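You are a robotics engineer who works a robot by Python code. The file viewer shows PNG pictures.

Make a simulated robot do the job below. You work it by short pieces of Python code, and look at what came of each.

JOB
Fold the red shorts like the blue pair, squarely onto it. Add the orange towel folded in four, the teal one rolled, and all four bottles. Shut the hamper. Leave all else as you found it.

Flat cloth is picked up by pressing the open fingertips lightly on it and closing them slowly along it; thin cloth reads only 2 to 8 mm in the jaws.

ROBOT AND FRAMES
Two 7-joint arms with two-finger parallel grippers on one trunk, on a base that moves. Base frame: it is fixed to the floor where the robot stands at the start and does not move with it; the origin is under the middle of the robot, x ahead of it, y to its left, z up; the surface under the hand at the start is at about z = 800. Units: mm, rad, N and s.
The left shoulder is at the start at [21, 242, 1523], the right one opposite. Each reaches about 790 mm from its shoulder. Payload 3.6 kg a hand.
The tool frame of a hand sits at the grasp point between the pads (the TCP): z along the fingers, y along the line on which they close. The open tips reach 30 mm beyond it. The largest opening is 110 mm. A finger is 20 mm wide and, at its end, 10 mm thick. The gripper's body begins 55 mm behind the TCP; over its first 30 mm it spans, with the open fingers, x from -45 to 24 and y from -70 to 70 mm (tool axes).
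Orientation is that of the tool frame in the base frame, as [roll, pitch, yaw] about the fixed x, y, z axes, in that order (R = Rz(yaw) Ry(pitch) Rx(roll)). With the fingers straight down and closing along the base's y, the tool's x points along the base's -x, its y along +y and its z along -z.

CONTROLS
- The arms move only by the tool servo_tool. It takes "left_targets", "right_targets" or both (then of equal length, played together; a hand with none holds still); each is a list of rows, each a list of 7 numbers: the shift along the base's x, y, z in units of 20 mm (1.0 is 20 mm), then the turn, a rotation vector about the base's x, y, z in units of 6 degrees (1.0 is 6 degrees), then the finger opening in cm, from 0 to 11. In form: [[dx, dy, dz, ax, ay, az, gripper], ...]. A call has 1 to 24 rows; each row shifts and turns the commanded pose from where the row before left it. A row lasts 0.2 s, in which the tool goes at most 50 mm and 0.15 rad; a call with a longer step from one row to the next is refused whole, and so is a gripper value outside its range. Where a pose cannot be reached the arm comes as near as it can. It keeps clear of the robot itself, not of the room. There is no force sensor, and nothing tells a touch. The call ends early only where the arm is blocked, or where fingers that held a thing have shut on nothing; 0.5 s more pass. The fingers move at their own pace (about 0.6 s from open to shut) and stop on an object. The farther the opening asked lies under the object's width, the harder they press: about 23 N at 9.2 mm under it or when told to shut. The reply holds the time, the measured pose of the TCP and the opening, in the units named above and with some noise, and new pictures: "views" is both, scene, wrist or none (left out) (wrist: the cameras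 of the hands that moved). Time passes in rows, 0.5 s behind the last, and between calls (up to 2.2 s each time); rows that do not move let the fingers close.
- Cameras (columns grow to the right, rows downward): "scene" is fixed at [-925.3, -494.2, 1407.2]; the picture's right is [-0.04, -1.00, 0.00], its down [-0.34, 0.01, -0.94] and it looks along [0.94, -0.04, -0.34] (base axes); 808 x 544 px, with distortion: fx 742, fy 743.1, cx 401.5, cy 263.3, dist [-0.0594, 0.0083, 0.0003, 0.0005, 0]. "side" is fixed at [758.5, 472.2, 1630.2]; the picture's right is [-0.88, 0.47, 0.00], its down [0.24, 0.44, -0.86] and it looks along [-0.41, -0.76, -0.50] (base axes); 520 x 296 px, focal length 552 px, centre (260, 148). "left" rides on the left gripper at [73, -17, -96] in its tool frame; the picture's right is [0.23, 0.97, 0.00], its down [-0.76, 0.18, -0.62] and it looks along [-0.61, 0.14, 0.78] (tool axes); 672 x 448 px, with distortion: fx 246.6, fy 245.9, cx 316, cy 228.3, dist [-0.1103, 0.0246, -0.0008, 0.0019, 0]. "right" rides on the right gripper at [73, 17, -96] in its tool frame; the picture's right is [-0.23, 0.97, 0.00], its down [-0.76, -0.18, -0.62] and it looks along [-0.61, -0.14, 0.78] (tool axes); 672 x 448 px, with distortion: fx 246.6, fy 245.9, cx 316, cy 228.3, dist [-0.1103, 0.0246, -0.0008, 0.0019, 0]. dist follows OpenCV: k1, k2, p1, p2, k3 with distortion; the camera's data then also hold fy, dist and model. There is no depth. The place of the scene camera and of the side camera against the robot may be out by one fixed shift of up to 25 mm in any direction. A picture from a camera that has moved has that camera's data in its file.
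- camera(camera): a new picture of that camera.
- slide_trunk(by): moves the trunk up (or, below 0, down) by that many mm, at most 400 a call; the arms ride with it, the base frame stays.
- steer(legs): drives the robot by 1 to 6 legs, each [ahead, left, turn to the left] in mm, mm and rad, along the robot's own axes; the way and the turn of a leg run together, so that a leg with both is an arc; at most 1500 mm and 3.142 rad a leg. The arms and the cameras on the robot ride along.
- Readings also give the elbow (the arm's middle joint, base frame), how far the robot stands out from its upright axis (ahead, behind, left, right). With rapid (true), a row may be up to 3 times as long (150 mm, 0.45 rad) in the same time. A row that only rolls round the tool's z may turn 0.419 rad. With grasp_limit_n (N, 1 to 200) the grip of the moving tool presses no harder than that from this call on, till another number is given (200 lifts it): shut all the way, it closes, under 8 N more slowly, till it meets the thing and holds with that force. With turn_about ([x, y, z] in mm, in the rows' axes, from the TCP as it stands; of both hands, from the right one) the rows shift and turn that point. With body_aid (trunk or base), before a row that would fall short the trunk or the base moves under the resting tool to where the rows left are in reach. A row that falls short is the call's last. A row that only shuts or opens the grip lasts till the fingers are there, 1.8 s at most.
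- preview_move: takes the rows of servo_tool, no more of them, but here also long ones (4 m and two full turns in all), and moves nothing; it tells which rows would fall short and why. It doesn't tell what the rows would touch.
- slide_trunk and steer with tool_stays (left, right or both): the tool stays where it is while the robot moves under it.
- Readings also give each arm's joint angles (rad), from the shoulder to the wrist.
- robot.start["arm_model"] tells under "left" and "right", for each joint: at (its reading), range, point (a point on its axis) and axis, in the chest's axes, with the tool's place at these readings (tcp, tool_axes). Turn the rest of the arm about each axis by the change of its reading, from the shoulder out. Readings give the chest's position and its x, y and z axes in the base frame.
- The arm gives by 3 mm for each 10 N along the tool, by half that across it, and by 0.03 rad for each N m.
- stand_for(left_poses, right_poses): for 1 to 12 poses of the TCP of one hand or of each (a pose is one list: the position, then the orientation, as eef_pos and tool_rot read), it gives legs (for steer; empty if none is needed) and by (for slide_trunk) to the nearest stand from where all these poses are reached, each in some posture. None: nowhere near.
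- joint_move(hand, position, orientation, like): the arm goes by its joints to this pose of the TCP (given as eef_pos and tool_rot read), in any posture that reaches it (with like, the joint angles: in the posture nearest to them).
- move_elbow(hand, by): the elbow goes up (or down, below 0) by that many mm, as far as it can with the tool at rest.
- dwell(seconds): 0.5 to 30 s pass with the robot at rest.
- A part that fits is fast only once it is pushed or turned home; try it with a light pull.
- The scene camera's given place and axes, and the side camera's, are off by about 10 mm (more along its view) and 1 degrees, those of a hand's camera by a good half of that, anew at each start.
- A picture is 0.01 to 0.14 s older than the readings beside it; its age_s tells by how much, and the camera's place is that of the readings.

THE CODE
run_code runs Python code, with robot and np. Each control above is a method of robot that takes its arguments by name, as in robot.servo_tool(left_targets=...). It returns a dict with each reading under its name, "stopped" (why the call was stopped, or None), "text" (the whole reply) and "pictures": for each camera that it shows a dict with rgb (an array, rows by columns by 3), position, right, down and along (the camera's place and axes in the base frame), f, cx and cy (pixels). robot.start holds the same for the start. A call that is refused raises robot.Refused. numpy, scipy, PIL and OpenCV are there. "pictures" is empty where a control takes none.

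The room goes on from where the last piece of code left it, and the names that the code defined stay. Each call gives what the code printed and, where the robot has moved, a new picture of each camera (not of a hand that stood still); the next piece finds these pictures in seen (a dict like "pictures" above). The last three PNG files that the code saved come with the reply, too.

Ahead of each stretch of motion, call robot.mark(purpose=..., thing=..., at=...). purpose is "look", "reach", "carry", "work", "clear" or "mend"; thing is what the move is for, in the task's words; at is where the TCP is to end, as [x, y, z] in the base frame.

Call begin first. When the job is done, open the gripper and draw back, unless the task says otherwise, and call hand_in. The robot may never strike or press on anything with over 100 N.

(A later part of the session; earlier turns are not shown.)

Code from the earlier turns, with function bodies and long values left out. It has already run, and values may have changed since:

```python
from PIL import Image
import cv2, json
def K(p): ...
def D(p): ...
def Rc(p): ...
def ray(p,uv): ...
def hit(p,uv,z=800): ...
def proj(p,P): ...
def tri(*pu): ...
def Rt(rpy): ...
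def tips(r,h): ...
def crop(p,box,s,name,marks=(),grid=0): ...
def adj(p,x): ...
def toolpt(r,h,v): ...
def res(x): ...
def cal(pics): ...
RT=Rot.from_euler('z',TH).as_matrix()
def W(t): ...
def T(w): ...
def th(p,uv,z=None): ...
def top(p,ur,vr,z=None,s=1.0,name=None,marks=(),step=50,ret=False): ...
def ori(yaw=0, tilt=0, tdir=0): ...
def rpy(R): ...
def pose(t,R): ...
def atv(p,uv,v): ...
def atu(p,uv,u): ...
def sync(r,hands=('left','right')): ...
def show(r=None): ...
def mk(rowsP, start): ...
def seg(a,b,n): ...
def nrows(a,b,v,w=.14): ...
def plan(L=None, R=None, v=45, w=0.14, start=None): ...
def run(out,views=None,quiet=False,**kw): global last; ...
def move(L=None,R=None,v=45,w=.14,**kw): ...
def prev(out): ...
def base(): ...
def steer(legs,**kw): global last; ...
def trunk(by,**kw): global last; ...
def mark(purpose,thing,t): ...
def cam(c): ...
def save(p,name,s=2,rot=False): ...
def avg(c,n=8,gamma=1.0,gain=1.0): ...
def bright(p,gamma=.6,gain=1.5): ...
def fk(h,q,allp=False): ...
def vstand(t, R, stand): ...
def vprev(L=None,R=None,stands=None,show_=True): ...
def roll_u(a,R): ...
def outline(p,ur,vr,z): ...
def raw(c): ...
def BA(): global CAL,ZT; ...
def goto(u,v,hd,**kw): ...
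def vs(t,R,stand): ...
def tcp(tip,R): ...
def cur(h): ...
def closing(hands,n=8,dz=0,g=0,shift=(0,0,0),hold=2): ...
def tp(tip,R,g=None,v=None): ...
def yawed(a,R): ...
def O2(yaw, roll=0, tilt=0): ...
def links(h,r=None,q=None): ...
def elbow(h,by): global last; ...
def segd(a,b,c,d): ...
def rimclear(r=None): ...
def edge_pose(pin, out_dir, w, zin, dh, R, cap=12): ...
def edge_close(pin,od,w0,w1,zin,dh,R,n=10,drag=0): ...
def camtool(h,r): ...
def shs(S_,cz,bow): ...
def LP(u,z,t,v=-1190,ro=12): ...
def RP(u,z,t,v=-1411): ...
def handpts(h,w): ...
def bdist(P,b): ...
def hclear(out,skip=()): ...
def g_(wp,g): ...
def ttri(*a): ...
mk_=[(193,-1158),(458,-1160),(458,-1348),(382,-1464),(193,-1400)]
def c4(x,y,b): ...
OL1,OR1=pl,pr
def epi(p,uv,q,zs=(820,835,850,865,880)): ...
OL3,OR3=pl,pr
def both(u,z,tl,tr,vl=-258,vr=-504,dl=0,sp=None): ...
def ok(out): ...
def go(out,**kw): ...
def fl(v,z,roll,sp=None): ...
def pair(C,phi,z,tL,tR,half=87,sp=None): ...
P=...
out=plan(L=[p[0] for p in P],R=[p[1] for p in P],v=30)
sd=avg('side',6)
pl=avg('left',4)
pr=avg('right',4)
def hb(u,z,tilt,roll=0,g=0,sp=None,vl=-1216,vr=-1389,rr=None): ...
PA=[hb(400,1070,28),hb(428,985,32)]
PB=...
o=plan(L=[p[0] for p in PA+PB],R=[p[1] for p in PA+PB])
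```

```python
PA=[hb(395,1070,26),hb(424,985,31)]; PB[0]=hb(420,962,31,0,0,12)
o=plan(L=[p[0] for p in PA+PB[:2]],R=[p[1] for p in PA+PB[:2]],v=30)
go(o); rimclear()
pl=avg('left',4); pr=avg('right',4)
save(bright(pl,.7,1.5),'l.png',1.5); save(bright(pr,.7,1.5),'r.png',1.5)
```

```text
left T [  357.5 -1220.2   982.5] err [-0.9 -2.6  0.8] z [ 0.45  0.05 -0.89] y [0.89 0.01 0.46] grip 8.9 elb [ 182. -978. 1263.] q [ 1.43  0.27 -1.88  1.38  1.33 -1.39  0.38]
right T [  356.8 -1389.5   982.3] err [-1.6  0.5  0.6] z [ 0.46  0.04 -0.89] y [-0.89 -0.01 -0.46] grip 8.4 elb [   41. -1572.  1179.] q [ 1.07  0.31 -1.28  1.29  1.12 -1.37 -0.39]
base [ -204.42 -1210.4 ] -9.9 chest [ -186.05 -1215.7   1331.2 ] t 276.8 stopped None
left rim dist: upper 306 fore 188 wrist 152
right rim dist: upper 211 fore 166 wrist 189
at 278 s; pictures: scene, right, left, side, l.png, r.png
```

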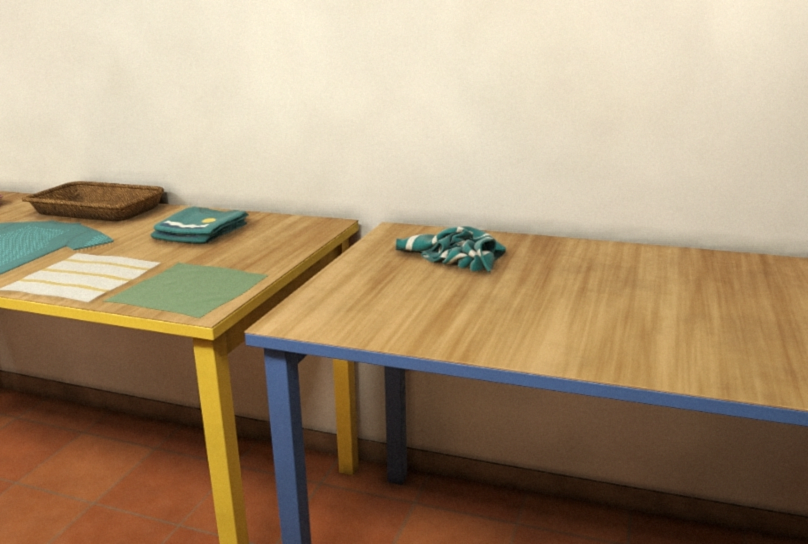

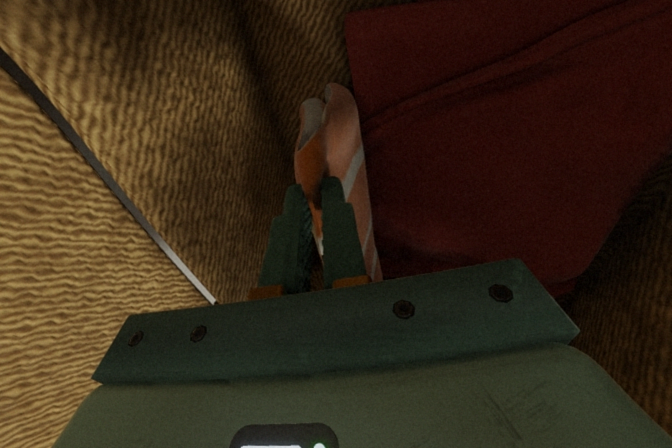

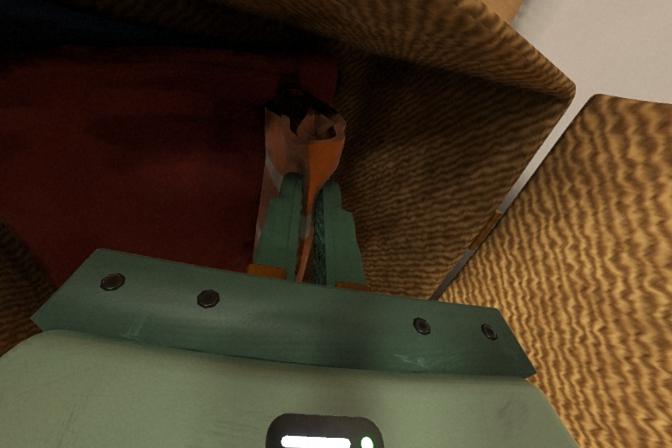

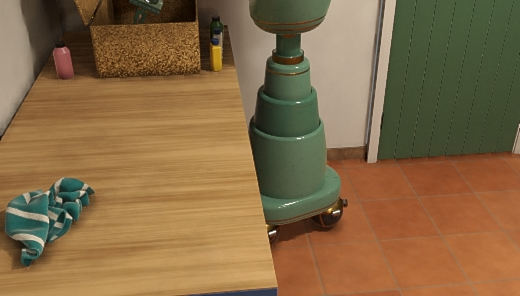

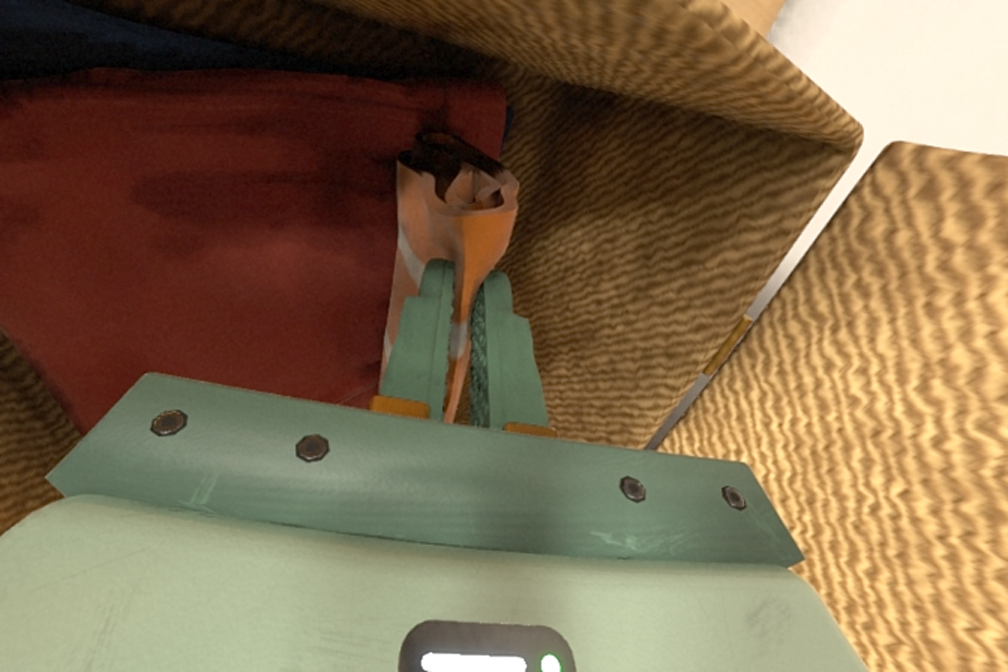

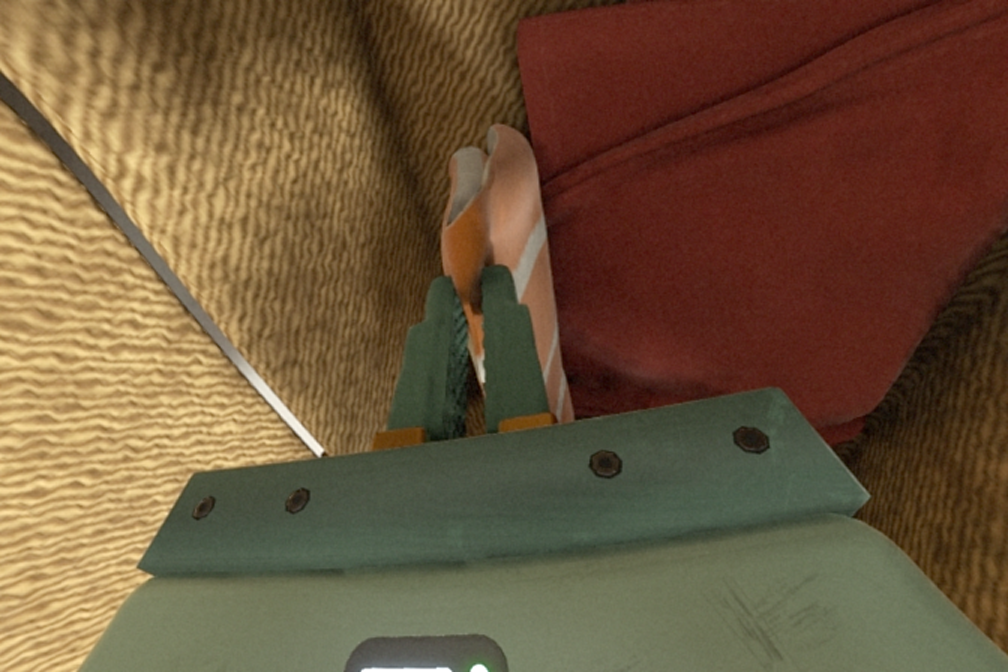

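```python
o=plan(L=[p[0] for p in PB[2:]],R=[p[1] for p in PB[2:]],v=30)
go(o); rimclear()
pl=avg('left',4); pr=avg('right',4)
save(bright(pl,.7,1.5),'l.png',1.5); save(bright(pr,.7,1.5),'r.png',1.5)
```

```text
left T [  264.  -1226.6   880.6] err [ 0.5 -1.9  2.3] z [ 0.16  0.29 -0.94] y [0.99 0.   0.17] grip 8.9 elb [  155. -1042.  1203.] q [ 1.23  0.05 -1.93  1.11  1.61 -1.6   0.38]
right T [  262.9 -1393.2   880.1] err [-0.5  1.1  0.9] z [ 0.16  0.18 -0.97] y [-0.99 -0.   -0.16] grip 8.2 elb [    2. -1588.  1138.] q [ 0.9   0.39 -1.28  1.29  1.35 -1.33 -0.54]
base [ -204.42 -1210.4 ] -9.9 chest [ -185.94 -1215.44  1331.2 ] t 280.2 stopped None
left rim dist: upper 224 fore 114 wrist 102
right rim dist: upper 201 fore 92 wrist 101
at 280 s; pictures: scene, right, left, side, l.png, r.png
```

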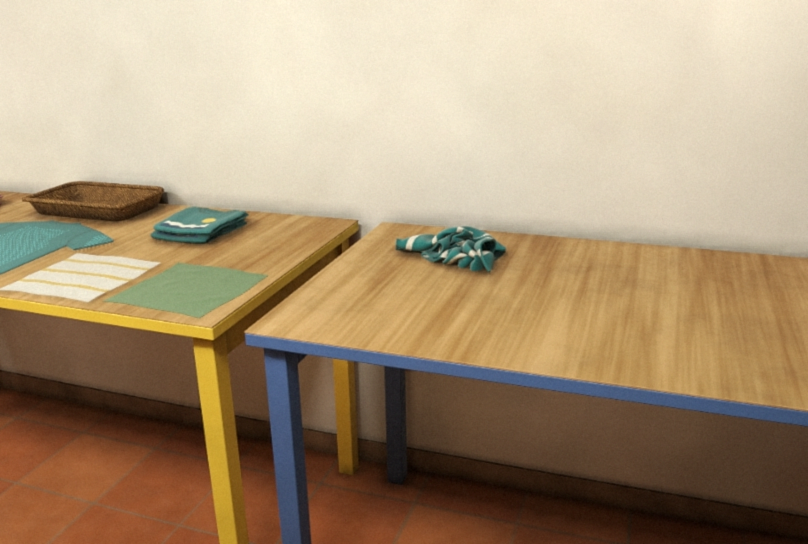

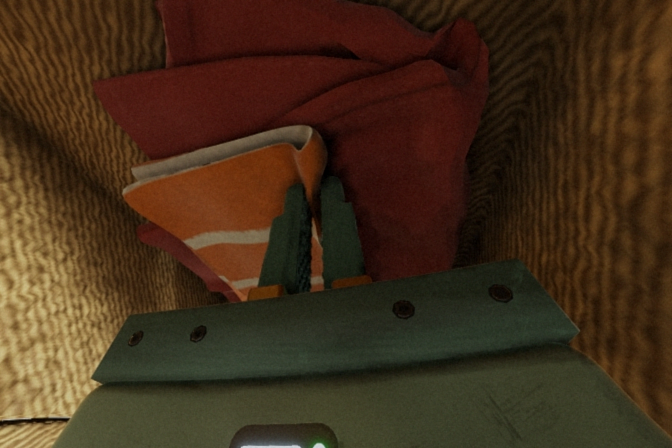

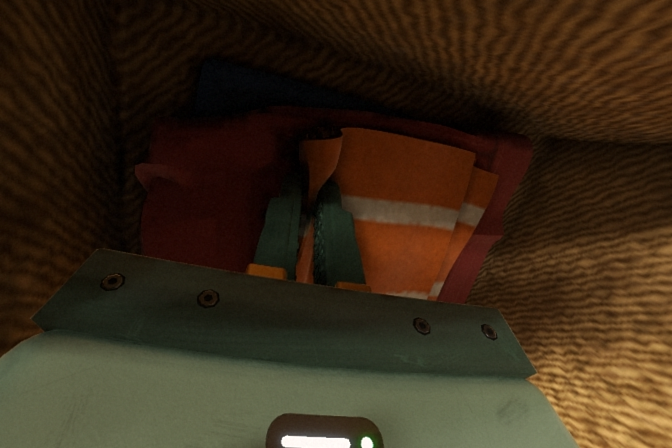

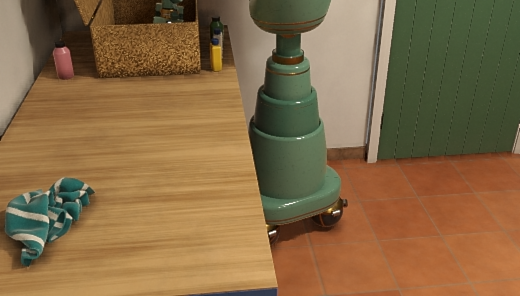

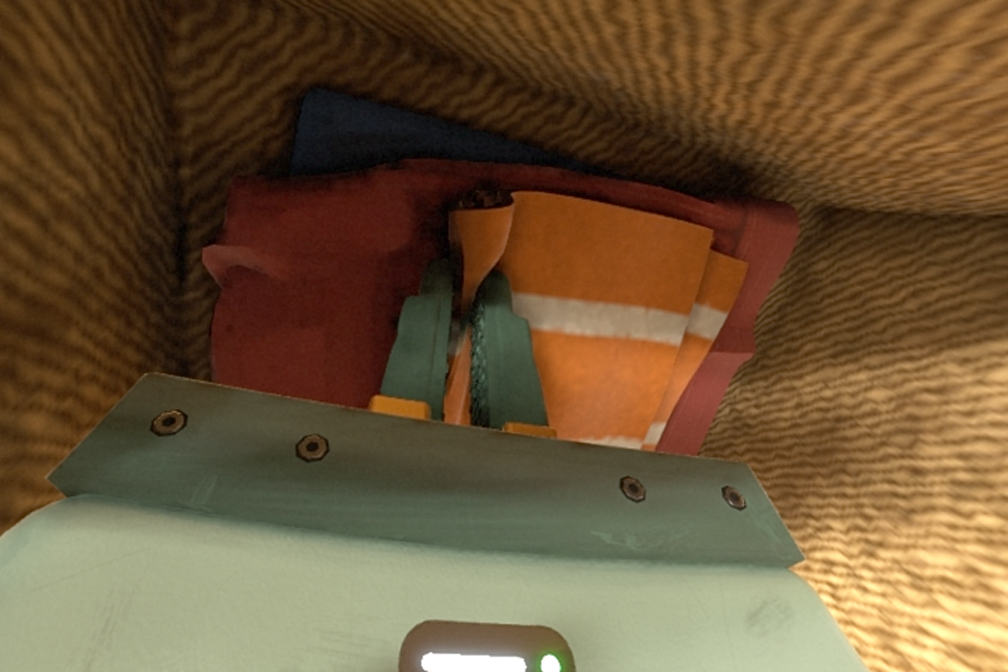

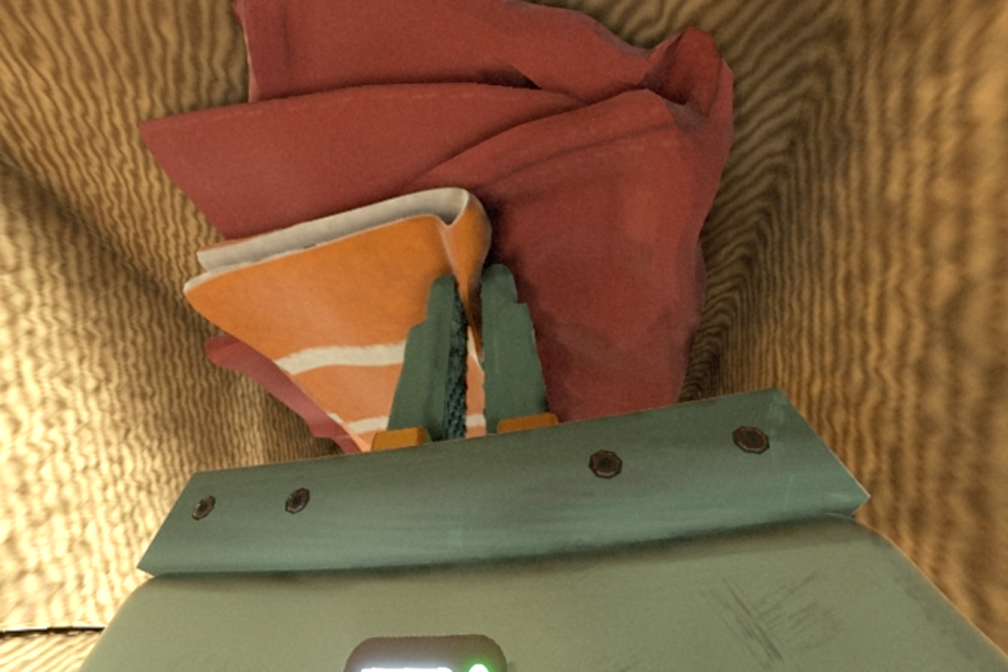

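```python
mark('clear','orange towel',(310,-1216,1075))
PC=[hb(256,852,7,17,36,3),hb(262,900,7,17,36),hb(310,1048,8,4,36)]
o=plan(L=[p[0] for p in PC],R=[p[1] for p in PC]); hclear(o)
go(o); rimclear()
pl=avg('left',10); pr=avg('right',10); PL3,PR3=pl,pr
top(bright(pr),(140,520),(-1670,-1120),z=840,s=2,name='r.png',marks=mk_); top(bright(pl),(140,520),(-1670,-1120),z=840,s=2,name='l.png',marks=mk_)
```

```text
left {'front': (31, 3), 'left': (15, 0)}
right {'front': (31, 3)}
left T [  305.6 -1217.8  1077.5] err [-0.3  0.3 -0.1] z [ 0.14  0.07 -0.99] y [ 0.99 -0.    0.14] grip 36.5 elb [ 188. -961. 1316.] q [ 1.58  0.33 -1.73  1.5   1.93 -1.73  0.33]
right T [  304.4 -1391.2  1076.9] err [-1.5 -1.  -0.8] z [ 0.14  0.05 -0.99] y [-0.99 -0.   -0.14] grip 35.5 elb [   61. -1591.  1244.] q [ 1.3   0.36 -1.29  1.42  1.78 -1.88 -0.16]
base [ -204.42 -1210.4 ] -9.9 chest [ -185.55 -1215.61  1332.6 ] t 283.3 stopped None
left rim dist: upper 362 fore 288 wrist 243
right rim dist: upper 263 fore 251 wrist 262
at 283 s; pictures: scene, right, left, side, r.png, l.png
```

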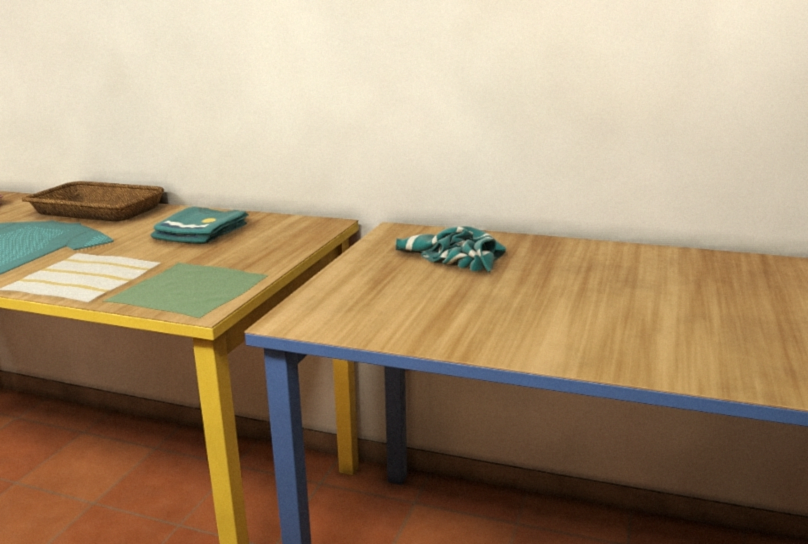

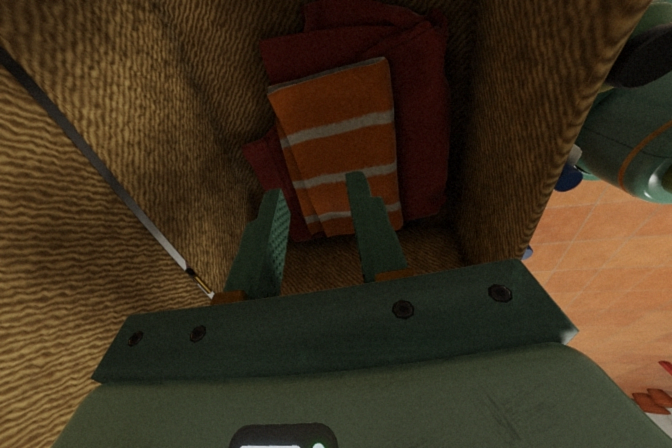

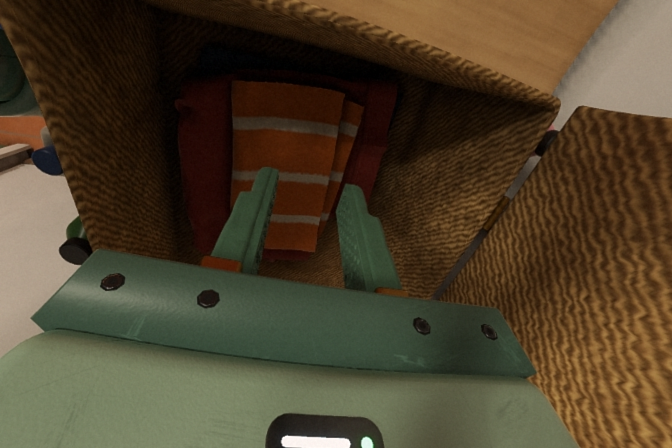

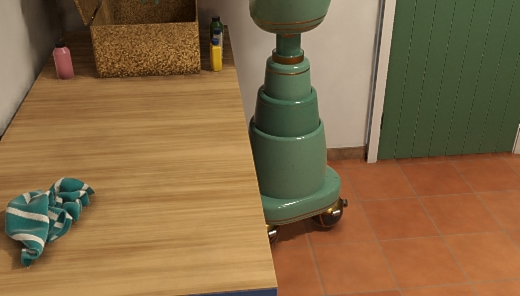

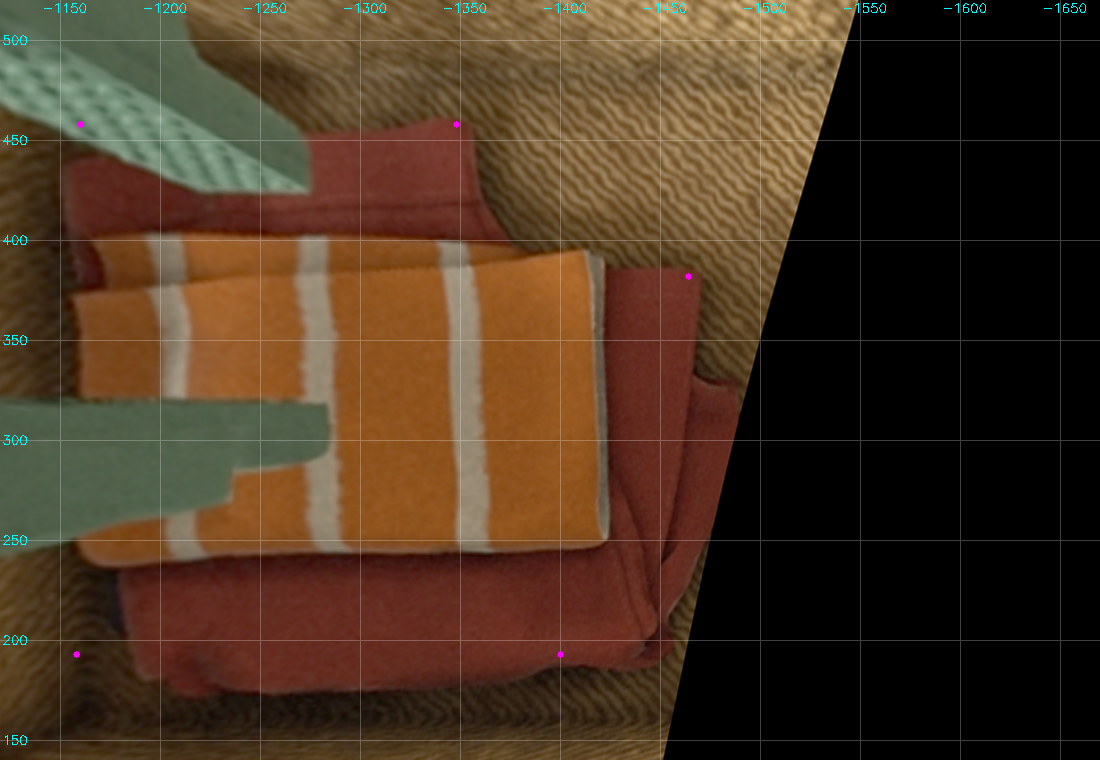

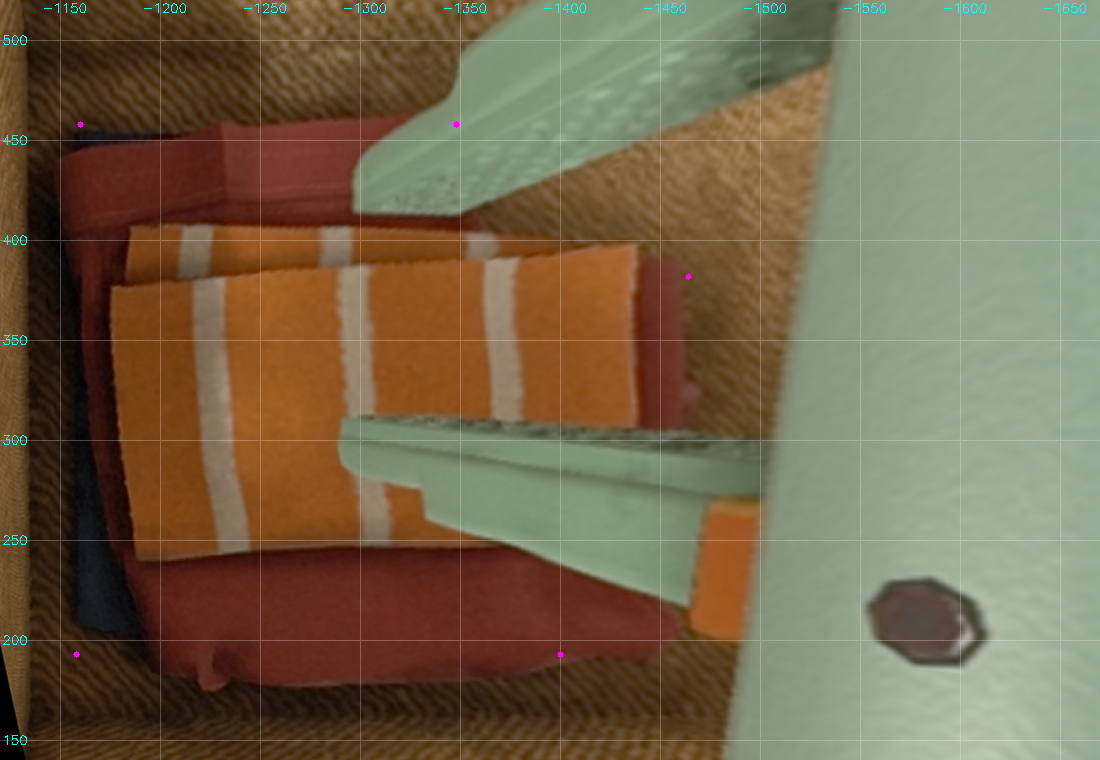

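```python
SC2=avg('scene',24); SD2=avg('side',24)
mark('reach','teal towel',(305,-250,1078))
goto(-200,-330,0)
pl=avg('left',16); pr=avg('right',16); TL1,TR1=pl,pr
save(bright(pl,.7,1.5),'l.png',1.5); save(bright(pr,.7,1.5),'r.png',1.5)
```

```text
left T [ 300.5 -239.4 1077.7] err [0. 0. 0.] z [ 0.12  0.09 -0.99] y [0.97 0.17 0.14] grip 36.5 elb [ 138.   -8. 1316.] q [ 1.58  0.33 -1.73  1.5   1.93 -1.73  0.33]
right T [ 330.8 -410.3 1077.4] err [0. 0. 0.] z [ 0.13  0.07 -0.99] y [-0.97 -0.18 -0.14] grip 35.5 elb [ 127. -651. 1244.] q [ 1.3   0.36 -1.29  1.42  1.78 -1.88 -0.16]
base [-200.98 -325.96] 0.2 chest [-183.29 -325.94 1332.5 ] t 289.2 stopped None
at 289 s; pictures: scene, right, left, side, l.png, r.png
```

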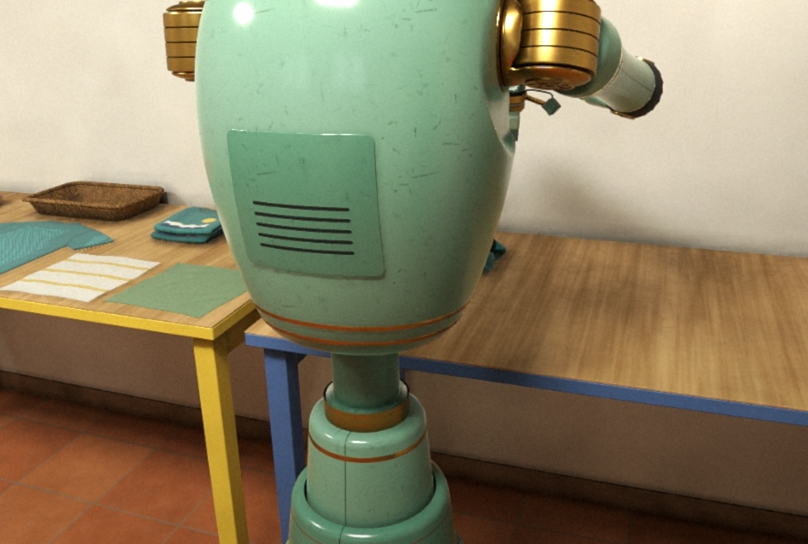

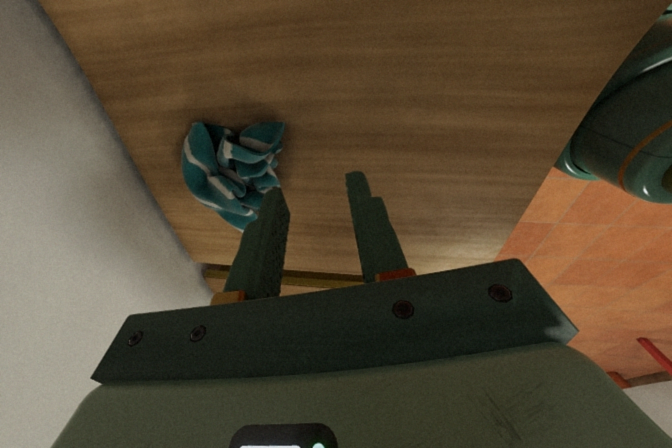

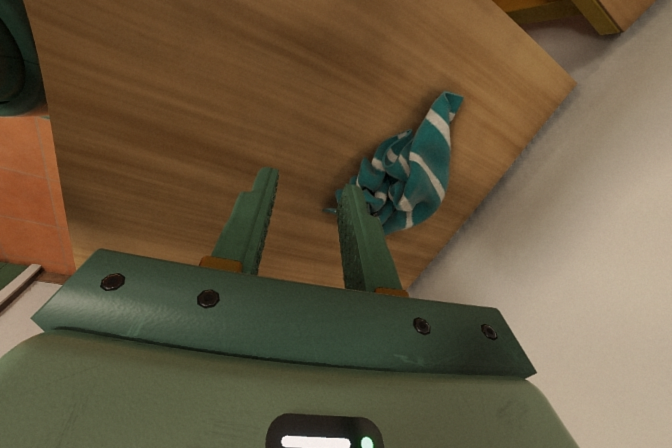

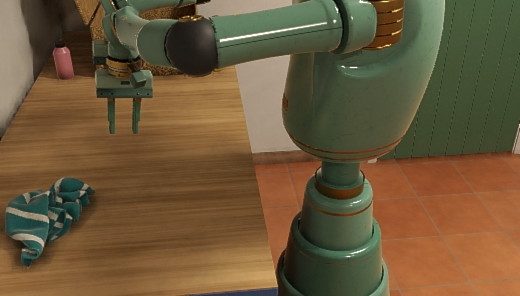

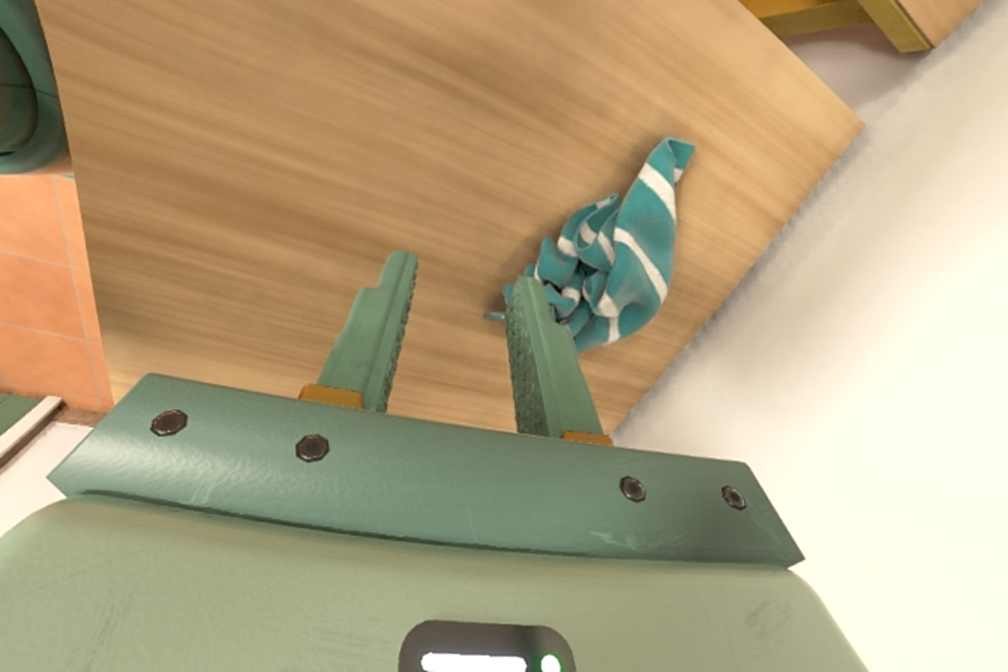

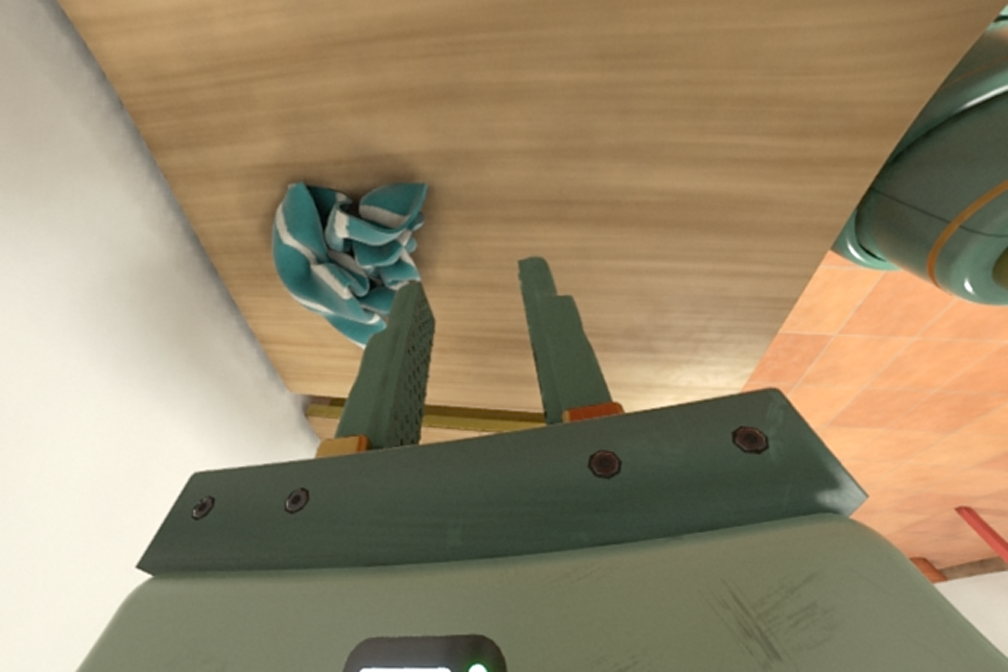

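```python
crop(bright(TL1,.7,1.5),(315,80,475,245),7,'l.png',grid=20)
crop(bright(TR1,.65,1.9),(170,110,300,240),8,'r.png',grid=20)
a=cv2.resize(bright(OL1,.7,1.6)['rgb'][0:100,235:395],None,fx=6,fy=6,interpolation=cv2.INTER_CUBIC)
b=cv2.resize(bright(OL3,.7,1.6)['rgb'][290:448,500:660],None,fx=6,fy=6,interpolation=cv2.INTER_CUBIC)
Image.fromarray(np.r_[a,b]).save('a.png')
print(T(TL1['position']),T(TR1['position']))
```

```text
[ 263.34 -184.16 1172.83] [ 315.38 -491.25 1162.77]
at 289 s; pictures: l.png, r.png, a.png
```

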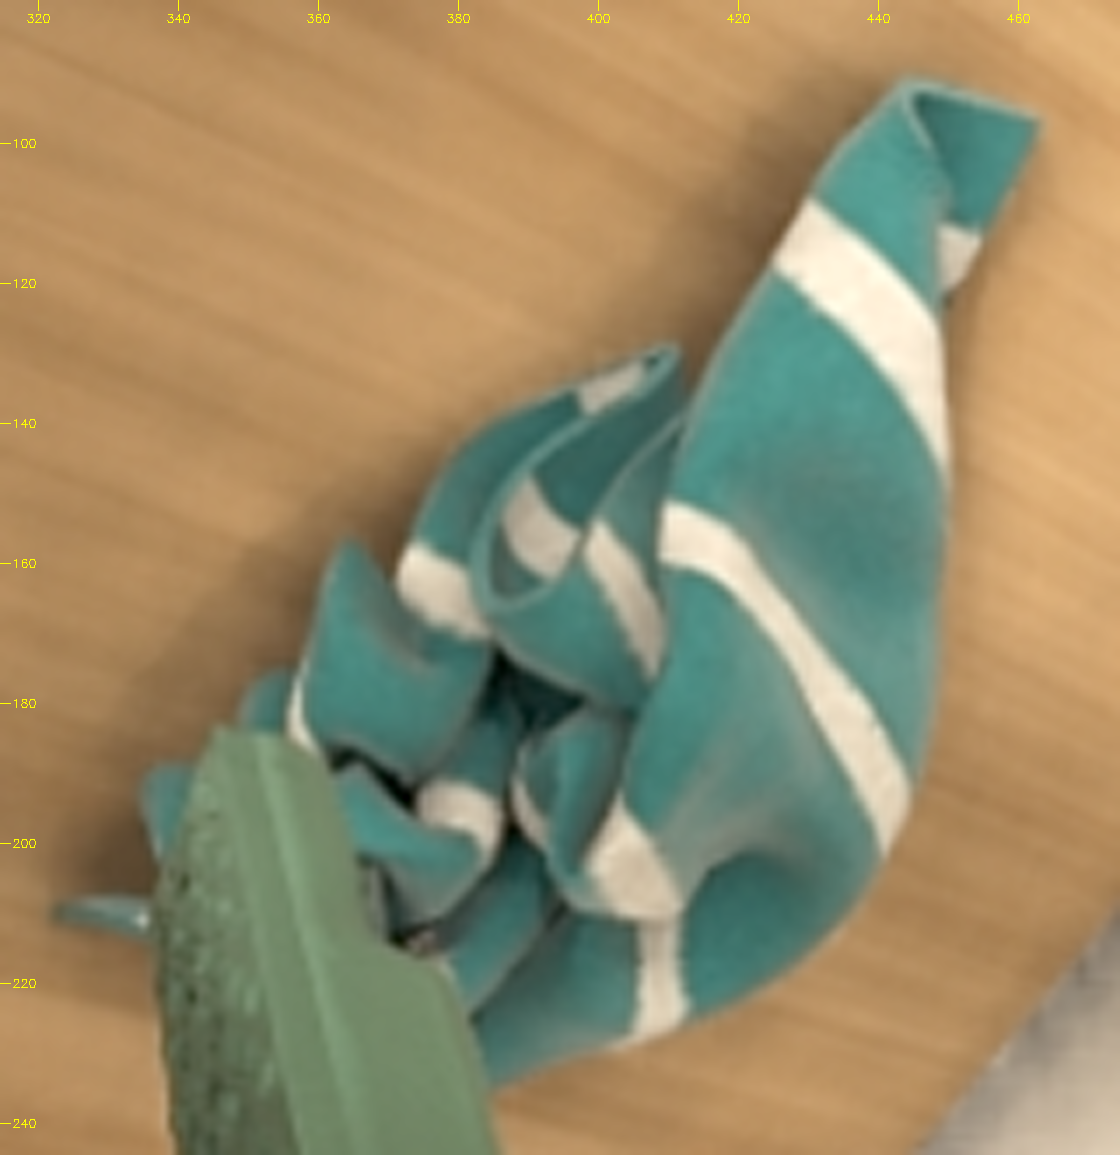

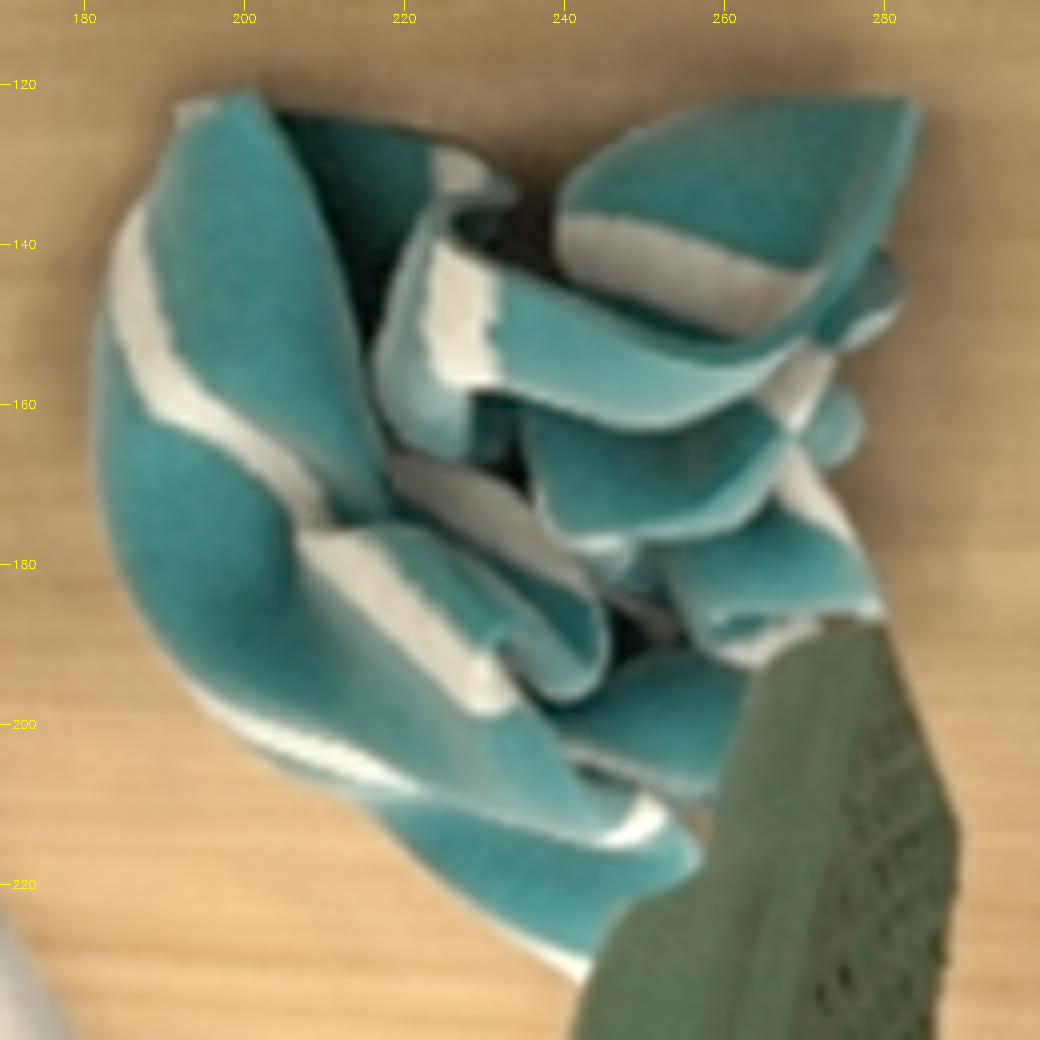

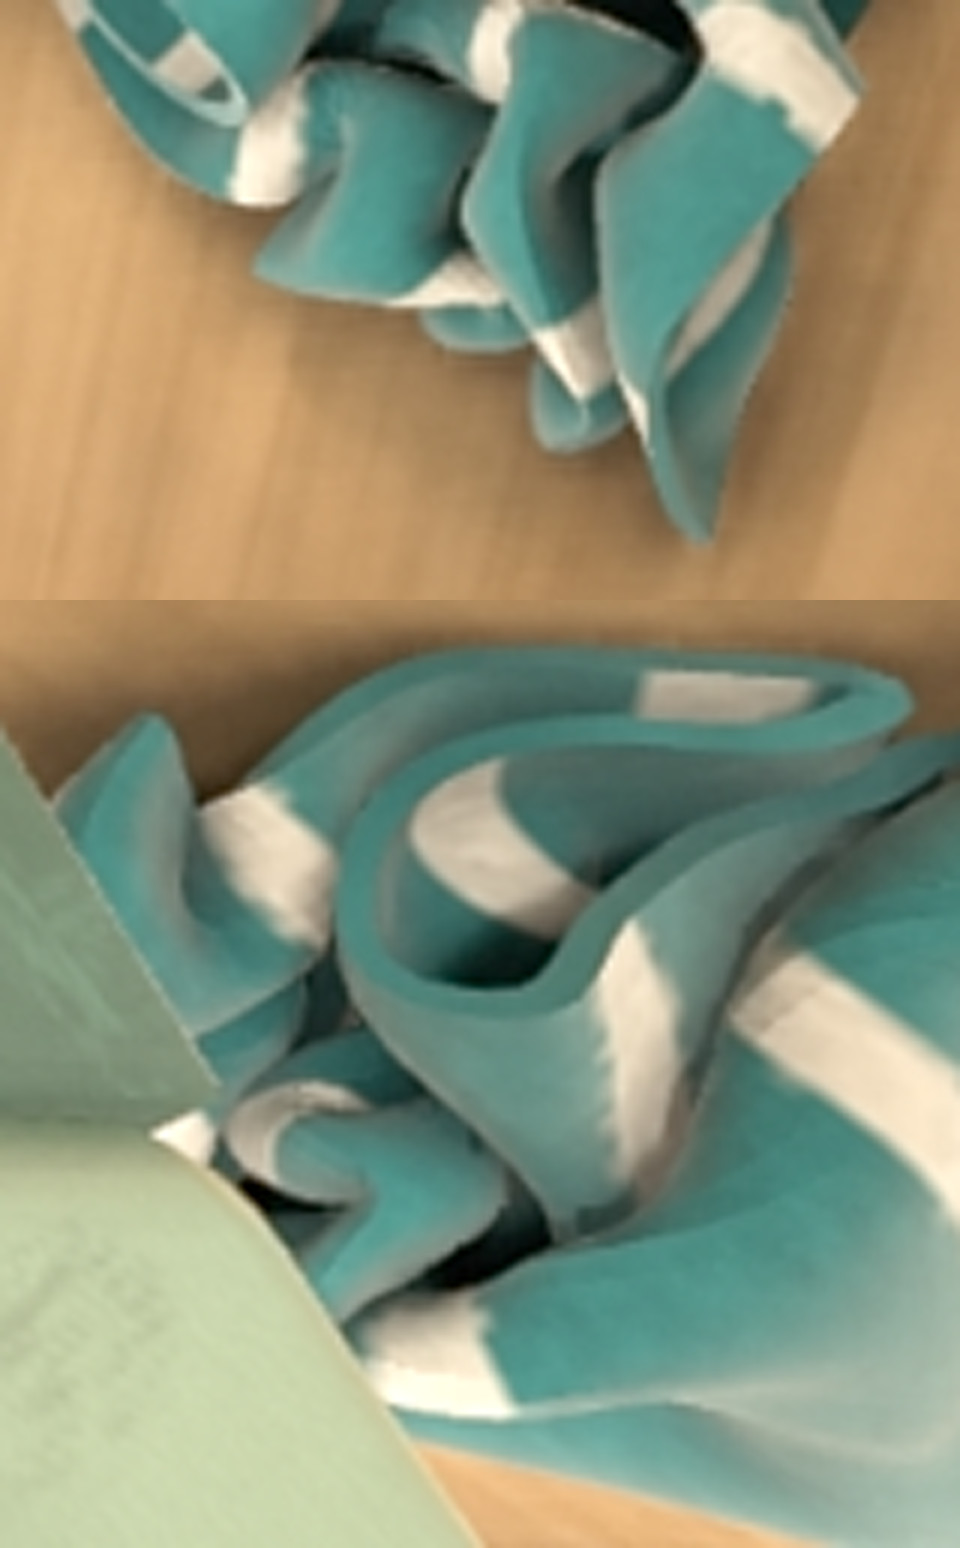

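```python
def cz(x,y,b,s): return (b[0]+x/s-.5,b[1]+y/s-.5)
crop(SD2,(0,170,110,275),10,'b.png',grid=10); crop(SC2,(385,215,515,280),8,'a.png',grid=10)
tl_=lambda x,y:(TL1,cz(x,y,(315,80),7)); tr_=lambda x,y:(TR1,cz(x,y,(170,110),8)); ol_=lambda x,y:(OL1,cz(x,y,(235,0),6))
print('Q',ttri(tr_(912,102),ol_(705,542),tl_(55,912)))
print('Q stripe lo',ttri(tr_(835,268),ol_(650,440)),'hi',ttri(tr_(785,335),ol_(650,385)))
print('2nd stripe',ttri(tr_(500,265),ol_(820,150)))
print('flap back',ttri(tr_(560,212),ol_(790,245)))
print('pleat1',ttri(tr_(905,290),ol_(565,452)))
print('P',ttri(tl_(1040,120),(SD2,(26,265.5))),'bend',ttri(tl_(905,80),(SC2,(396,244))))
```

```text
Q (array([ 418.3, -370.3,  810.6]), [3.1, 3.9, 3.4])
Q stripe lo (array([ 426.5, -351.8,  842.9]), [2.2, 2.2]) hi (array([ 432.2, -347.1,  859.5]), [2.5, 2.5])
2nd stripe (array([ 478.1, -363.7,  865.8]), [2.8, 2.8])
flap back (array([ 469. , -366.6,  851.3]), [0.1, 0.1])
pleat1 (array([ 422.7, -336.5,  818.4]), [3.0, 3.0])
P (array([ 527.5, -112.3,  813. ]), [11.9, 11.9]) bend (array([ 507. , -120.9,  812.7]), [0.2, 0.2])
at 289 s; pictures: b.png, a.png
```

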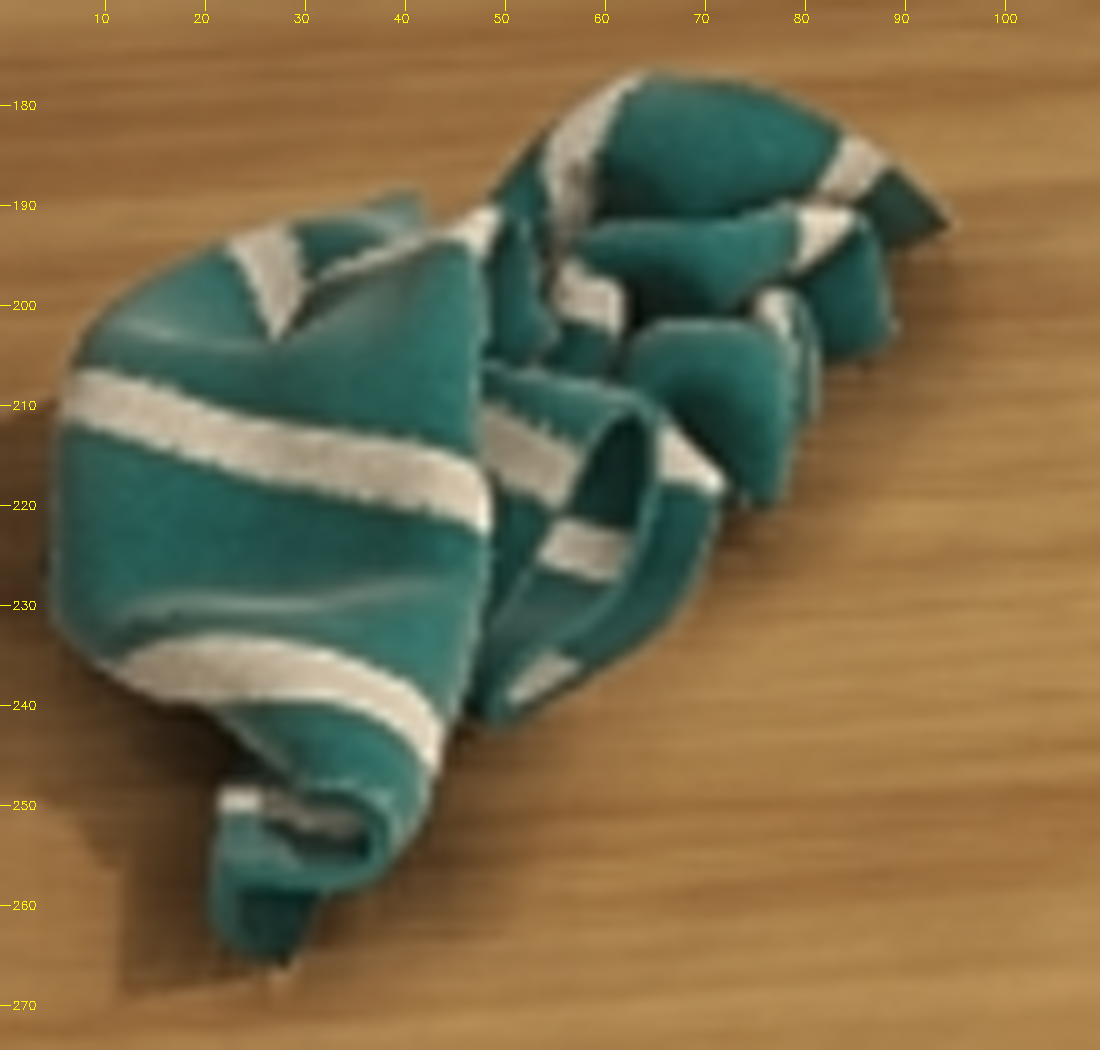

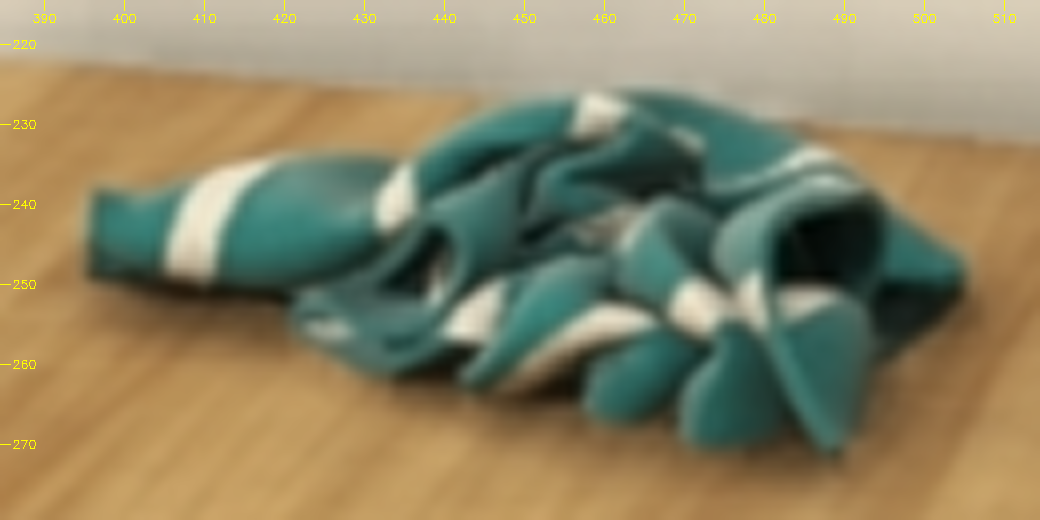

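```python
show()
print('P',ttri(tl_(1040,120),(SC2,(396,238.5)),(SD2,(21,257))))
print('P stripe',ttri(tl_(980,237),(SD2,(21.5,250.5))))
print('low bend',ttri(tl_(905,80),(SC2,(396,248.5)),(SD2,(28,265))))
print('top curl',ttri(tl_(948,195),(SD2,(30,249))))
print('1st stripe front',ttri(tl_(810,200),(SC2,(405.5,249))), ttri(tl_(775,262),(SC2,(411.5,249.5))))
print('1st stripe top',ttri(tl_(940,320),(SD2,(22,239.5))))
print('Q',ttri(tr_(912,102),ol_(705,542),(SD2,(94,192)),(SC2,(489,271))))
print('Q stripe lo',ttri(tr_(835,268),(SD2,(88.5,186.5)),(SC2,(481,255.5))))
print('arch',ttri((SD2,(68,177)),(SC2,(488,238.5))))
```

```text
left T [ 300.5 -239.4 1077.7] err [0. 0. 0.] z [ 0.12  0.09 -0.99] y [0.97 0.17 0.14] grip 36.5 elb [ 138.   -8. 1316.] q [ 1.58  0.33 -1.73  1.5   1.93 -1.73  0.33]
right T [ 330.8 -410.3 1077.4] err [0. 0. 0.] z [ 0.13  0.07 -0.99] y [-0.97 -0.18 -0.14] grip 35.5 elb [ 127. -651. 1244.] q [ 1.3   0.36 -1.29  1.42  1.78 -1.88 -0.16]
base [-200.98 -325.96] 0.2 chest [-183.29 -325.94 1332.5 ] t 289.2 stopped None
P (array([ 528.1, -115.7,  823.5]), [4.8, 4.3, 2.6])
P stripe (array([ 532.9, -139.7,  824.9]), [2.7, 2.7])
low bend (array([ 516.6, -118.1,  798.8]), [0.2, 1.2, 1.3])
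top curl (array([ 514.5, -136.8,  830.3]), [3.7, 3.7])
1st stripe front (array([ 507.6, -146.8,  802.7]), [2.0, 2.0]) (array([ 508.2, -161.5,  802.6]), [1.7, 1.7])
1st stripe top (array([ 531.1, -158.8,  836.6]), [0.9, 0.9])
Q (array([ 417.3, -370.7,  804.9]), [3.4, 4.9, 1.0, 2.1])
Q stripe lo (array([ 423.9, -349.5,  836. ]), [2.7, 2.1, 1.1])
arch (array([ 467. , -355.5,  862.2]), [1.4, 1.4])
at 289 s; pictures: none, as the robot has not moved
```

```python
RP_=O2(180,0,44); RQ=O2(0,-22,42); print((RT.T@RQ).round(2))
tipQ=np.array([440,-359,818.]); zQ=(RT.T@RQ)[:,2]
out=plan(L=[tp((495,-137,865+130),RP_,56)],R=[tp(tipQ-55*zQ+[0,0,130],RQ,30)]); print(len(out['left']))
SV=(-175,-326,0.2,1202)
vprev(L=[tp((495,-137,865),RP_),tp((522,-137,803),RP_)],R=[tp(tipQ-55*zQ,RQ),tp(tipQ,RQ)],stands=SV)
mark('reach','teal towel',tcp(tipQ,RQ))
go(out); trunk(-130)
pl=avg('left',10); pr=avg('right',10); TL2,TR2=pl,pr
crop(bright(pl,.7,1.5),(160,60,460,300),4,'l.png',grid=20); crop(bright(pr,.7,1.5),(160,60,460,300),4,'r.png',grid=20)
```

```text
[[-0.74  0.25  0.62]
 [-0.    0.93 -0.37]
 [-0.67 -0.28 -0.69]]
14
every row is in reach
left T [ 474.  -137.6 1016.6] err [-0.1 -0.6  0. ] z [ 0.69 -0.   -0.72] y [ 0. -1.  0.] grip 54.3 elb [ 122.   18. 1263.] q [ 1.41  0.41 -1.83  1.11  0.99 -0.83 -1.72]
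right T [ 386.9 -327.3 1005.9] err [-0.4 -0.1 -0.7] z [ 0.62 -0.38 -0.69] y [ 0.25  0.93 -0.28] grip 29.6 elb [ 100. -487. 1179.] q [ 1.07 -0.17 -1.31  0.89  0.69 -1.82  1.81]
base [-200.98 -325.96] 0.2 chest [-183.29 -326.48 1332.5 ] t 292.6 stopped None
left T [ 473.1 -137.2  887. ] err [0. 0. 0.] z [ 0.7  -0.   -0.72] y [ 0. -1.  0.] grip 54.3 elb [ 129.   46. 1093.] q [ 1.31  0.52 -1.51  1.31  0.85 -1.05 -1.72]
right T [ 386.4 -327.1  877.4] err [0. 0. 0.] z [ 0.62 -0.37 -0.69] y [ 0.25  0.93 -0.28] grip 29.6 elb [ 123. -506. 1031.] q [ 1.09 -0.1  -1.29  1.09  0.73 -2.    1.91]
base [-201.08 -326.  ] 0.2 chest [-153.57 -325.65 1203.5 ] t 294.7 stopped None
at 295 s; pictures: scene, right, left, side, l.png, r.png
```

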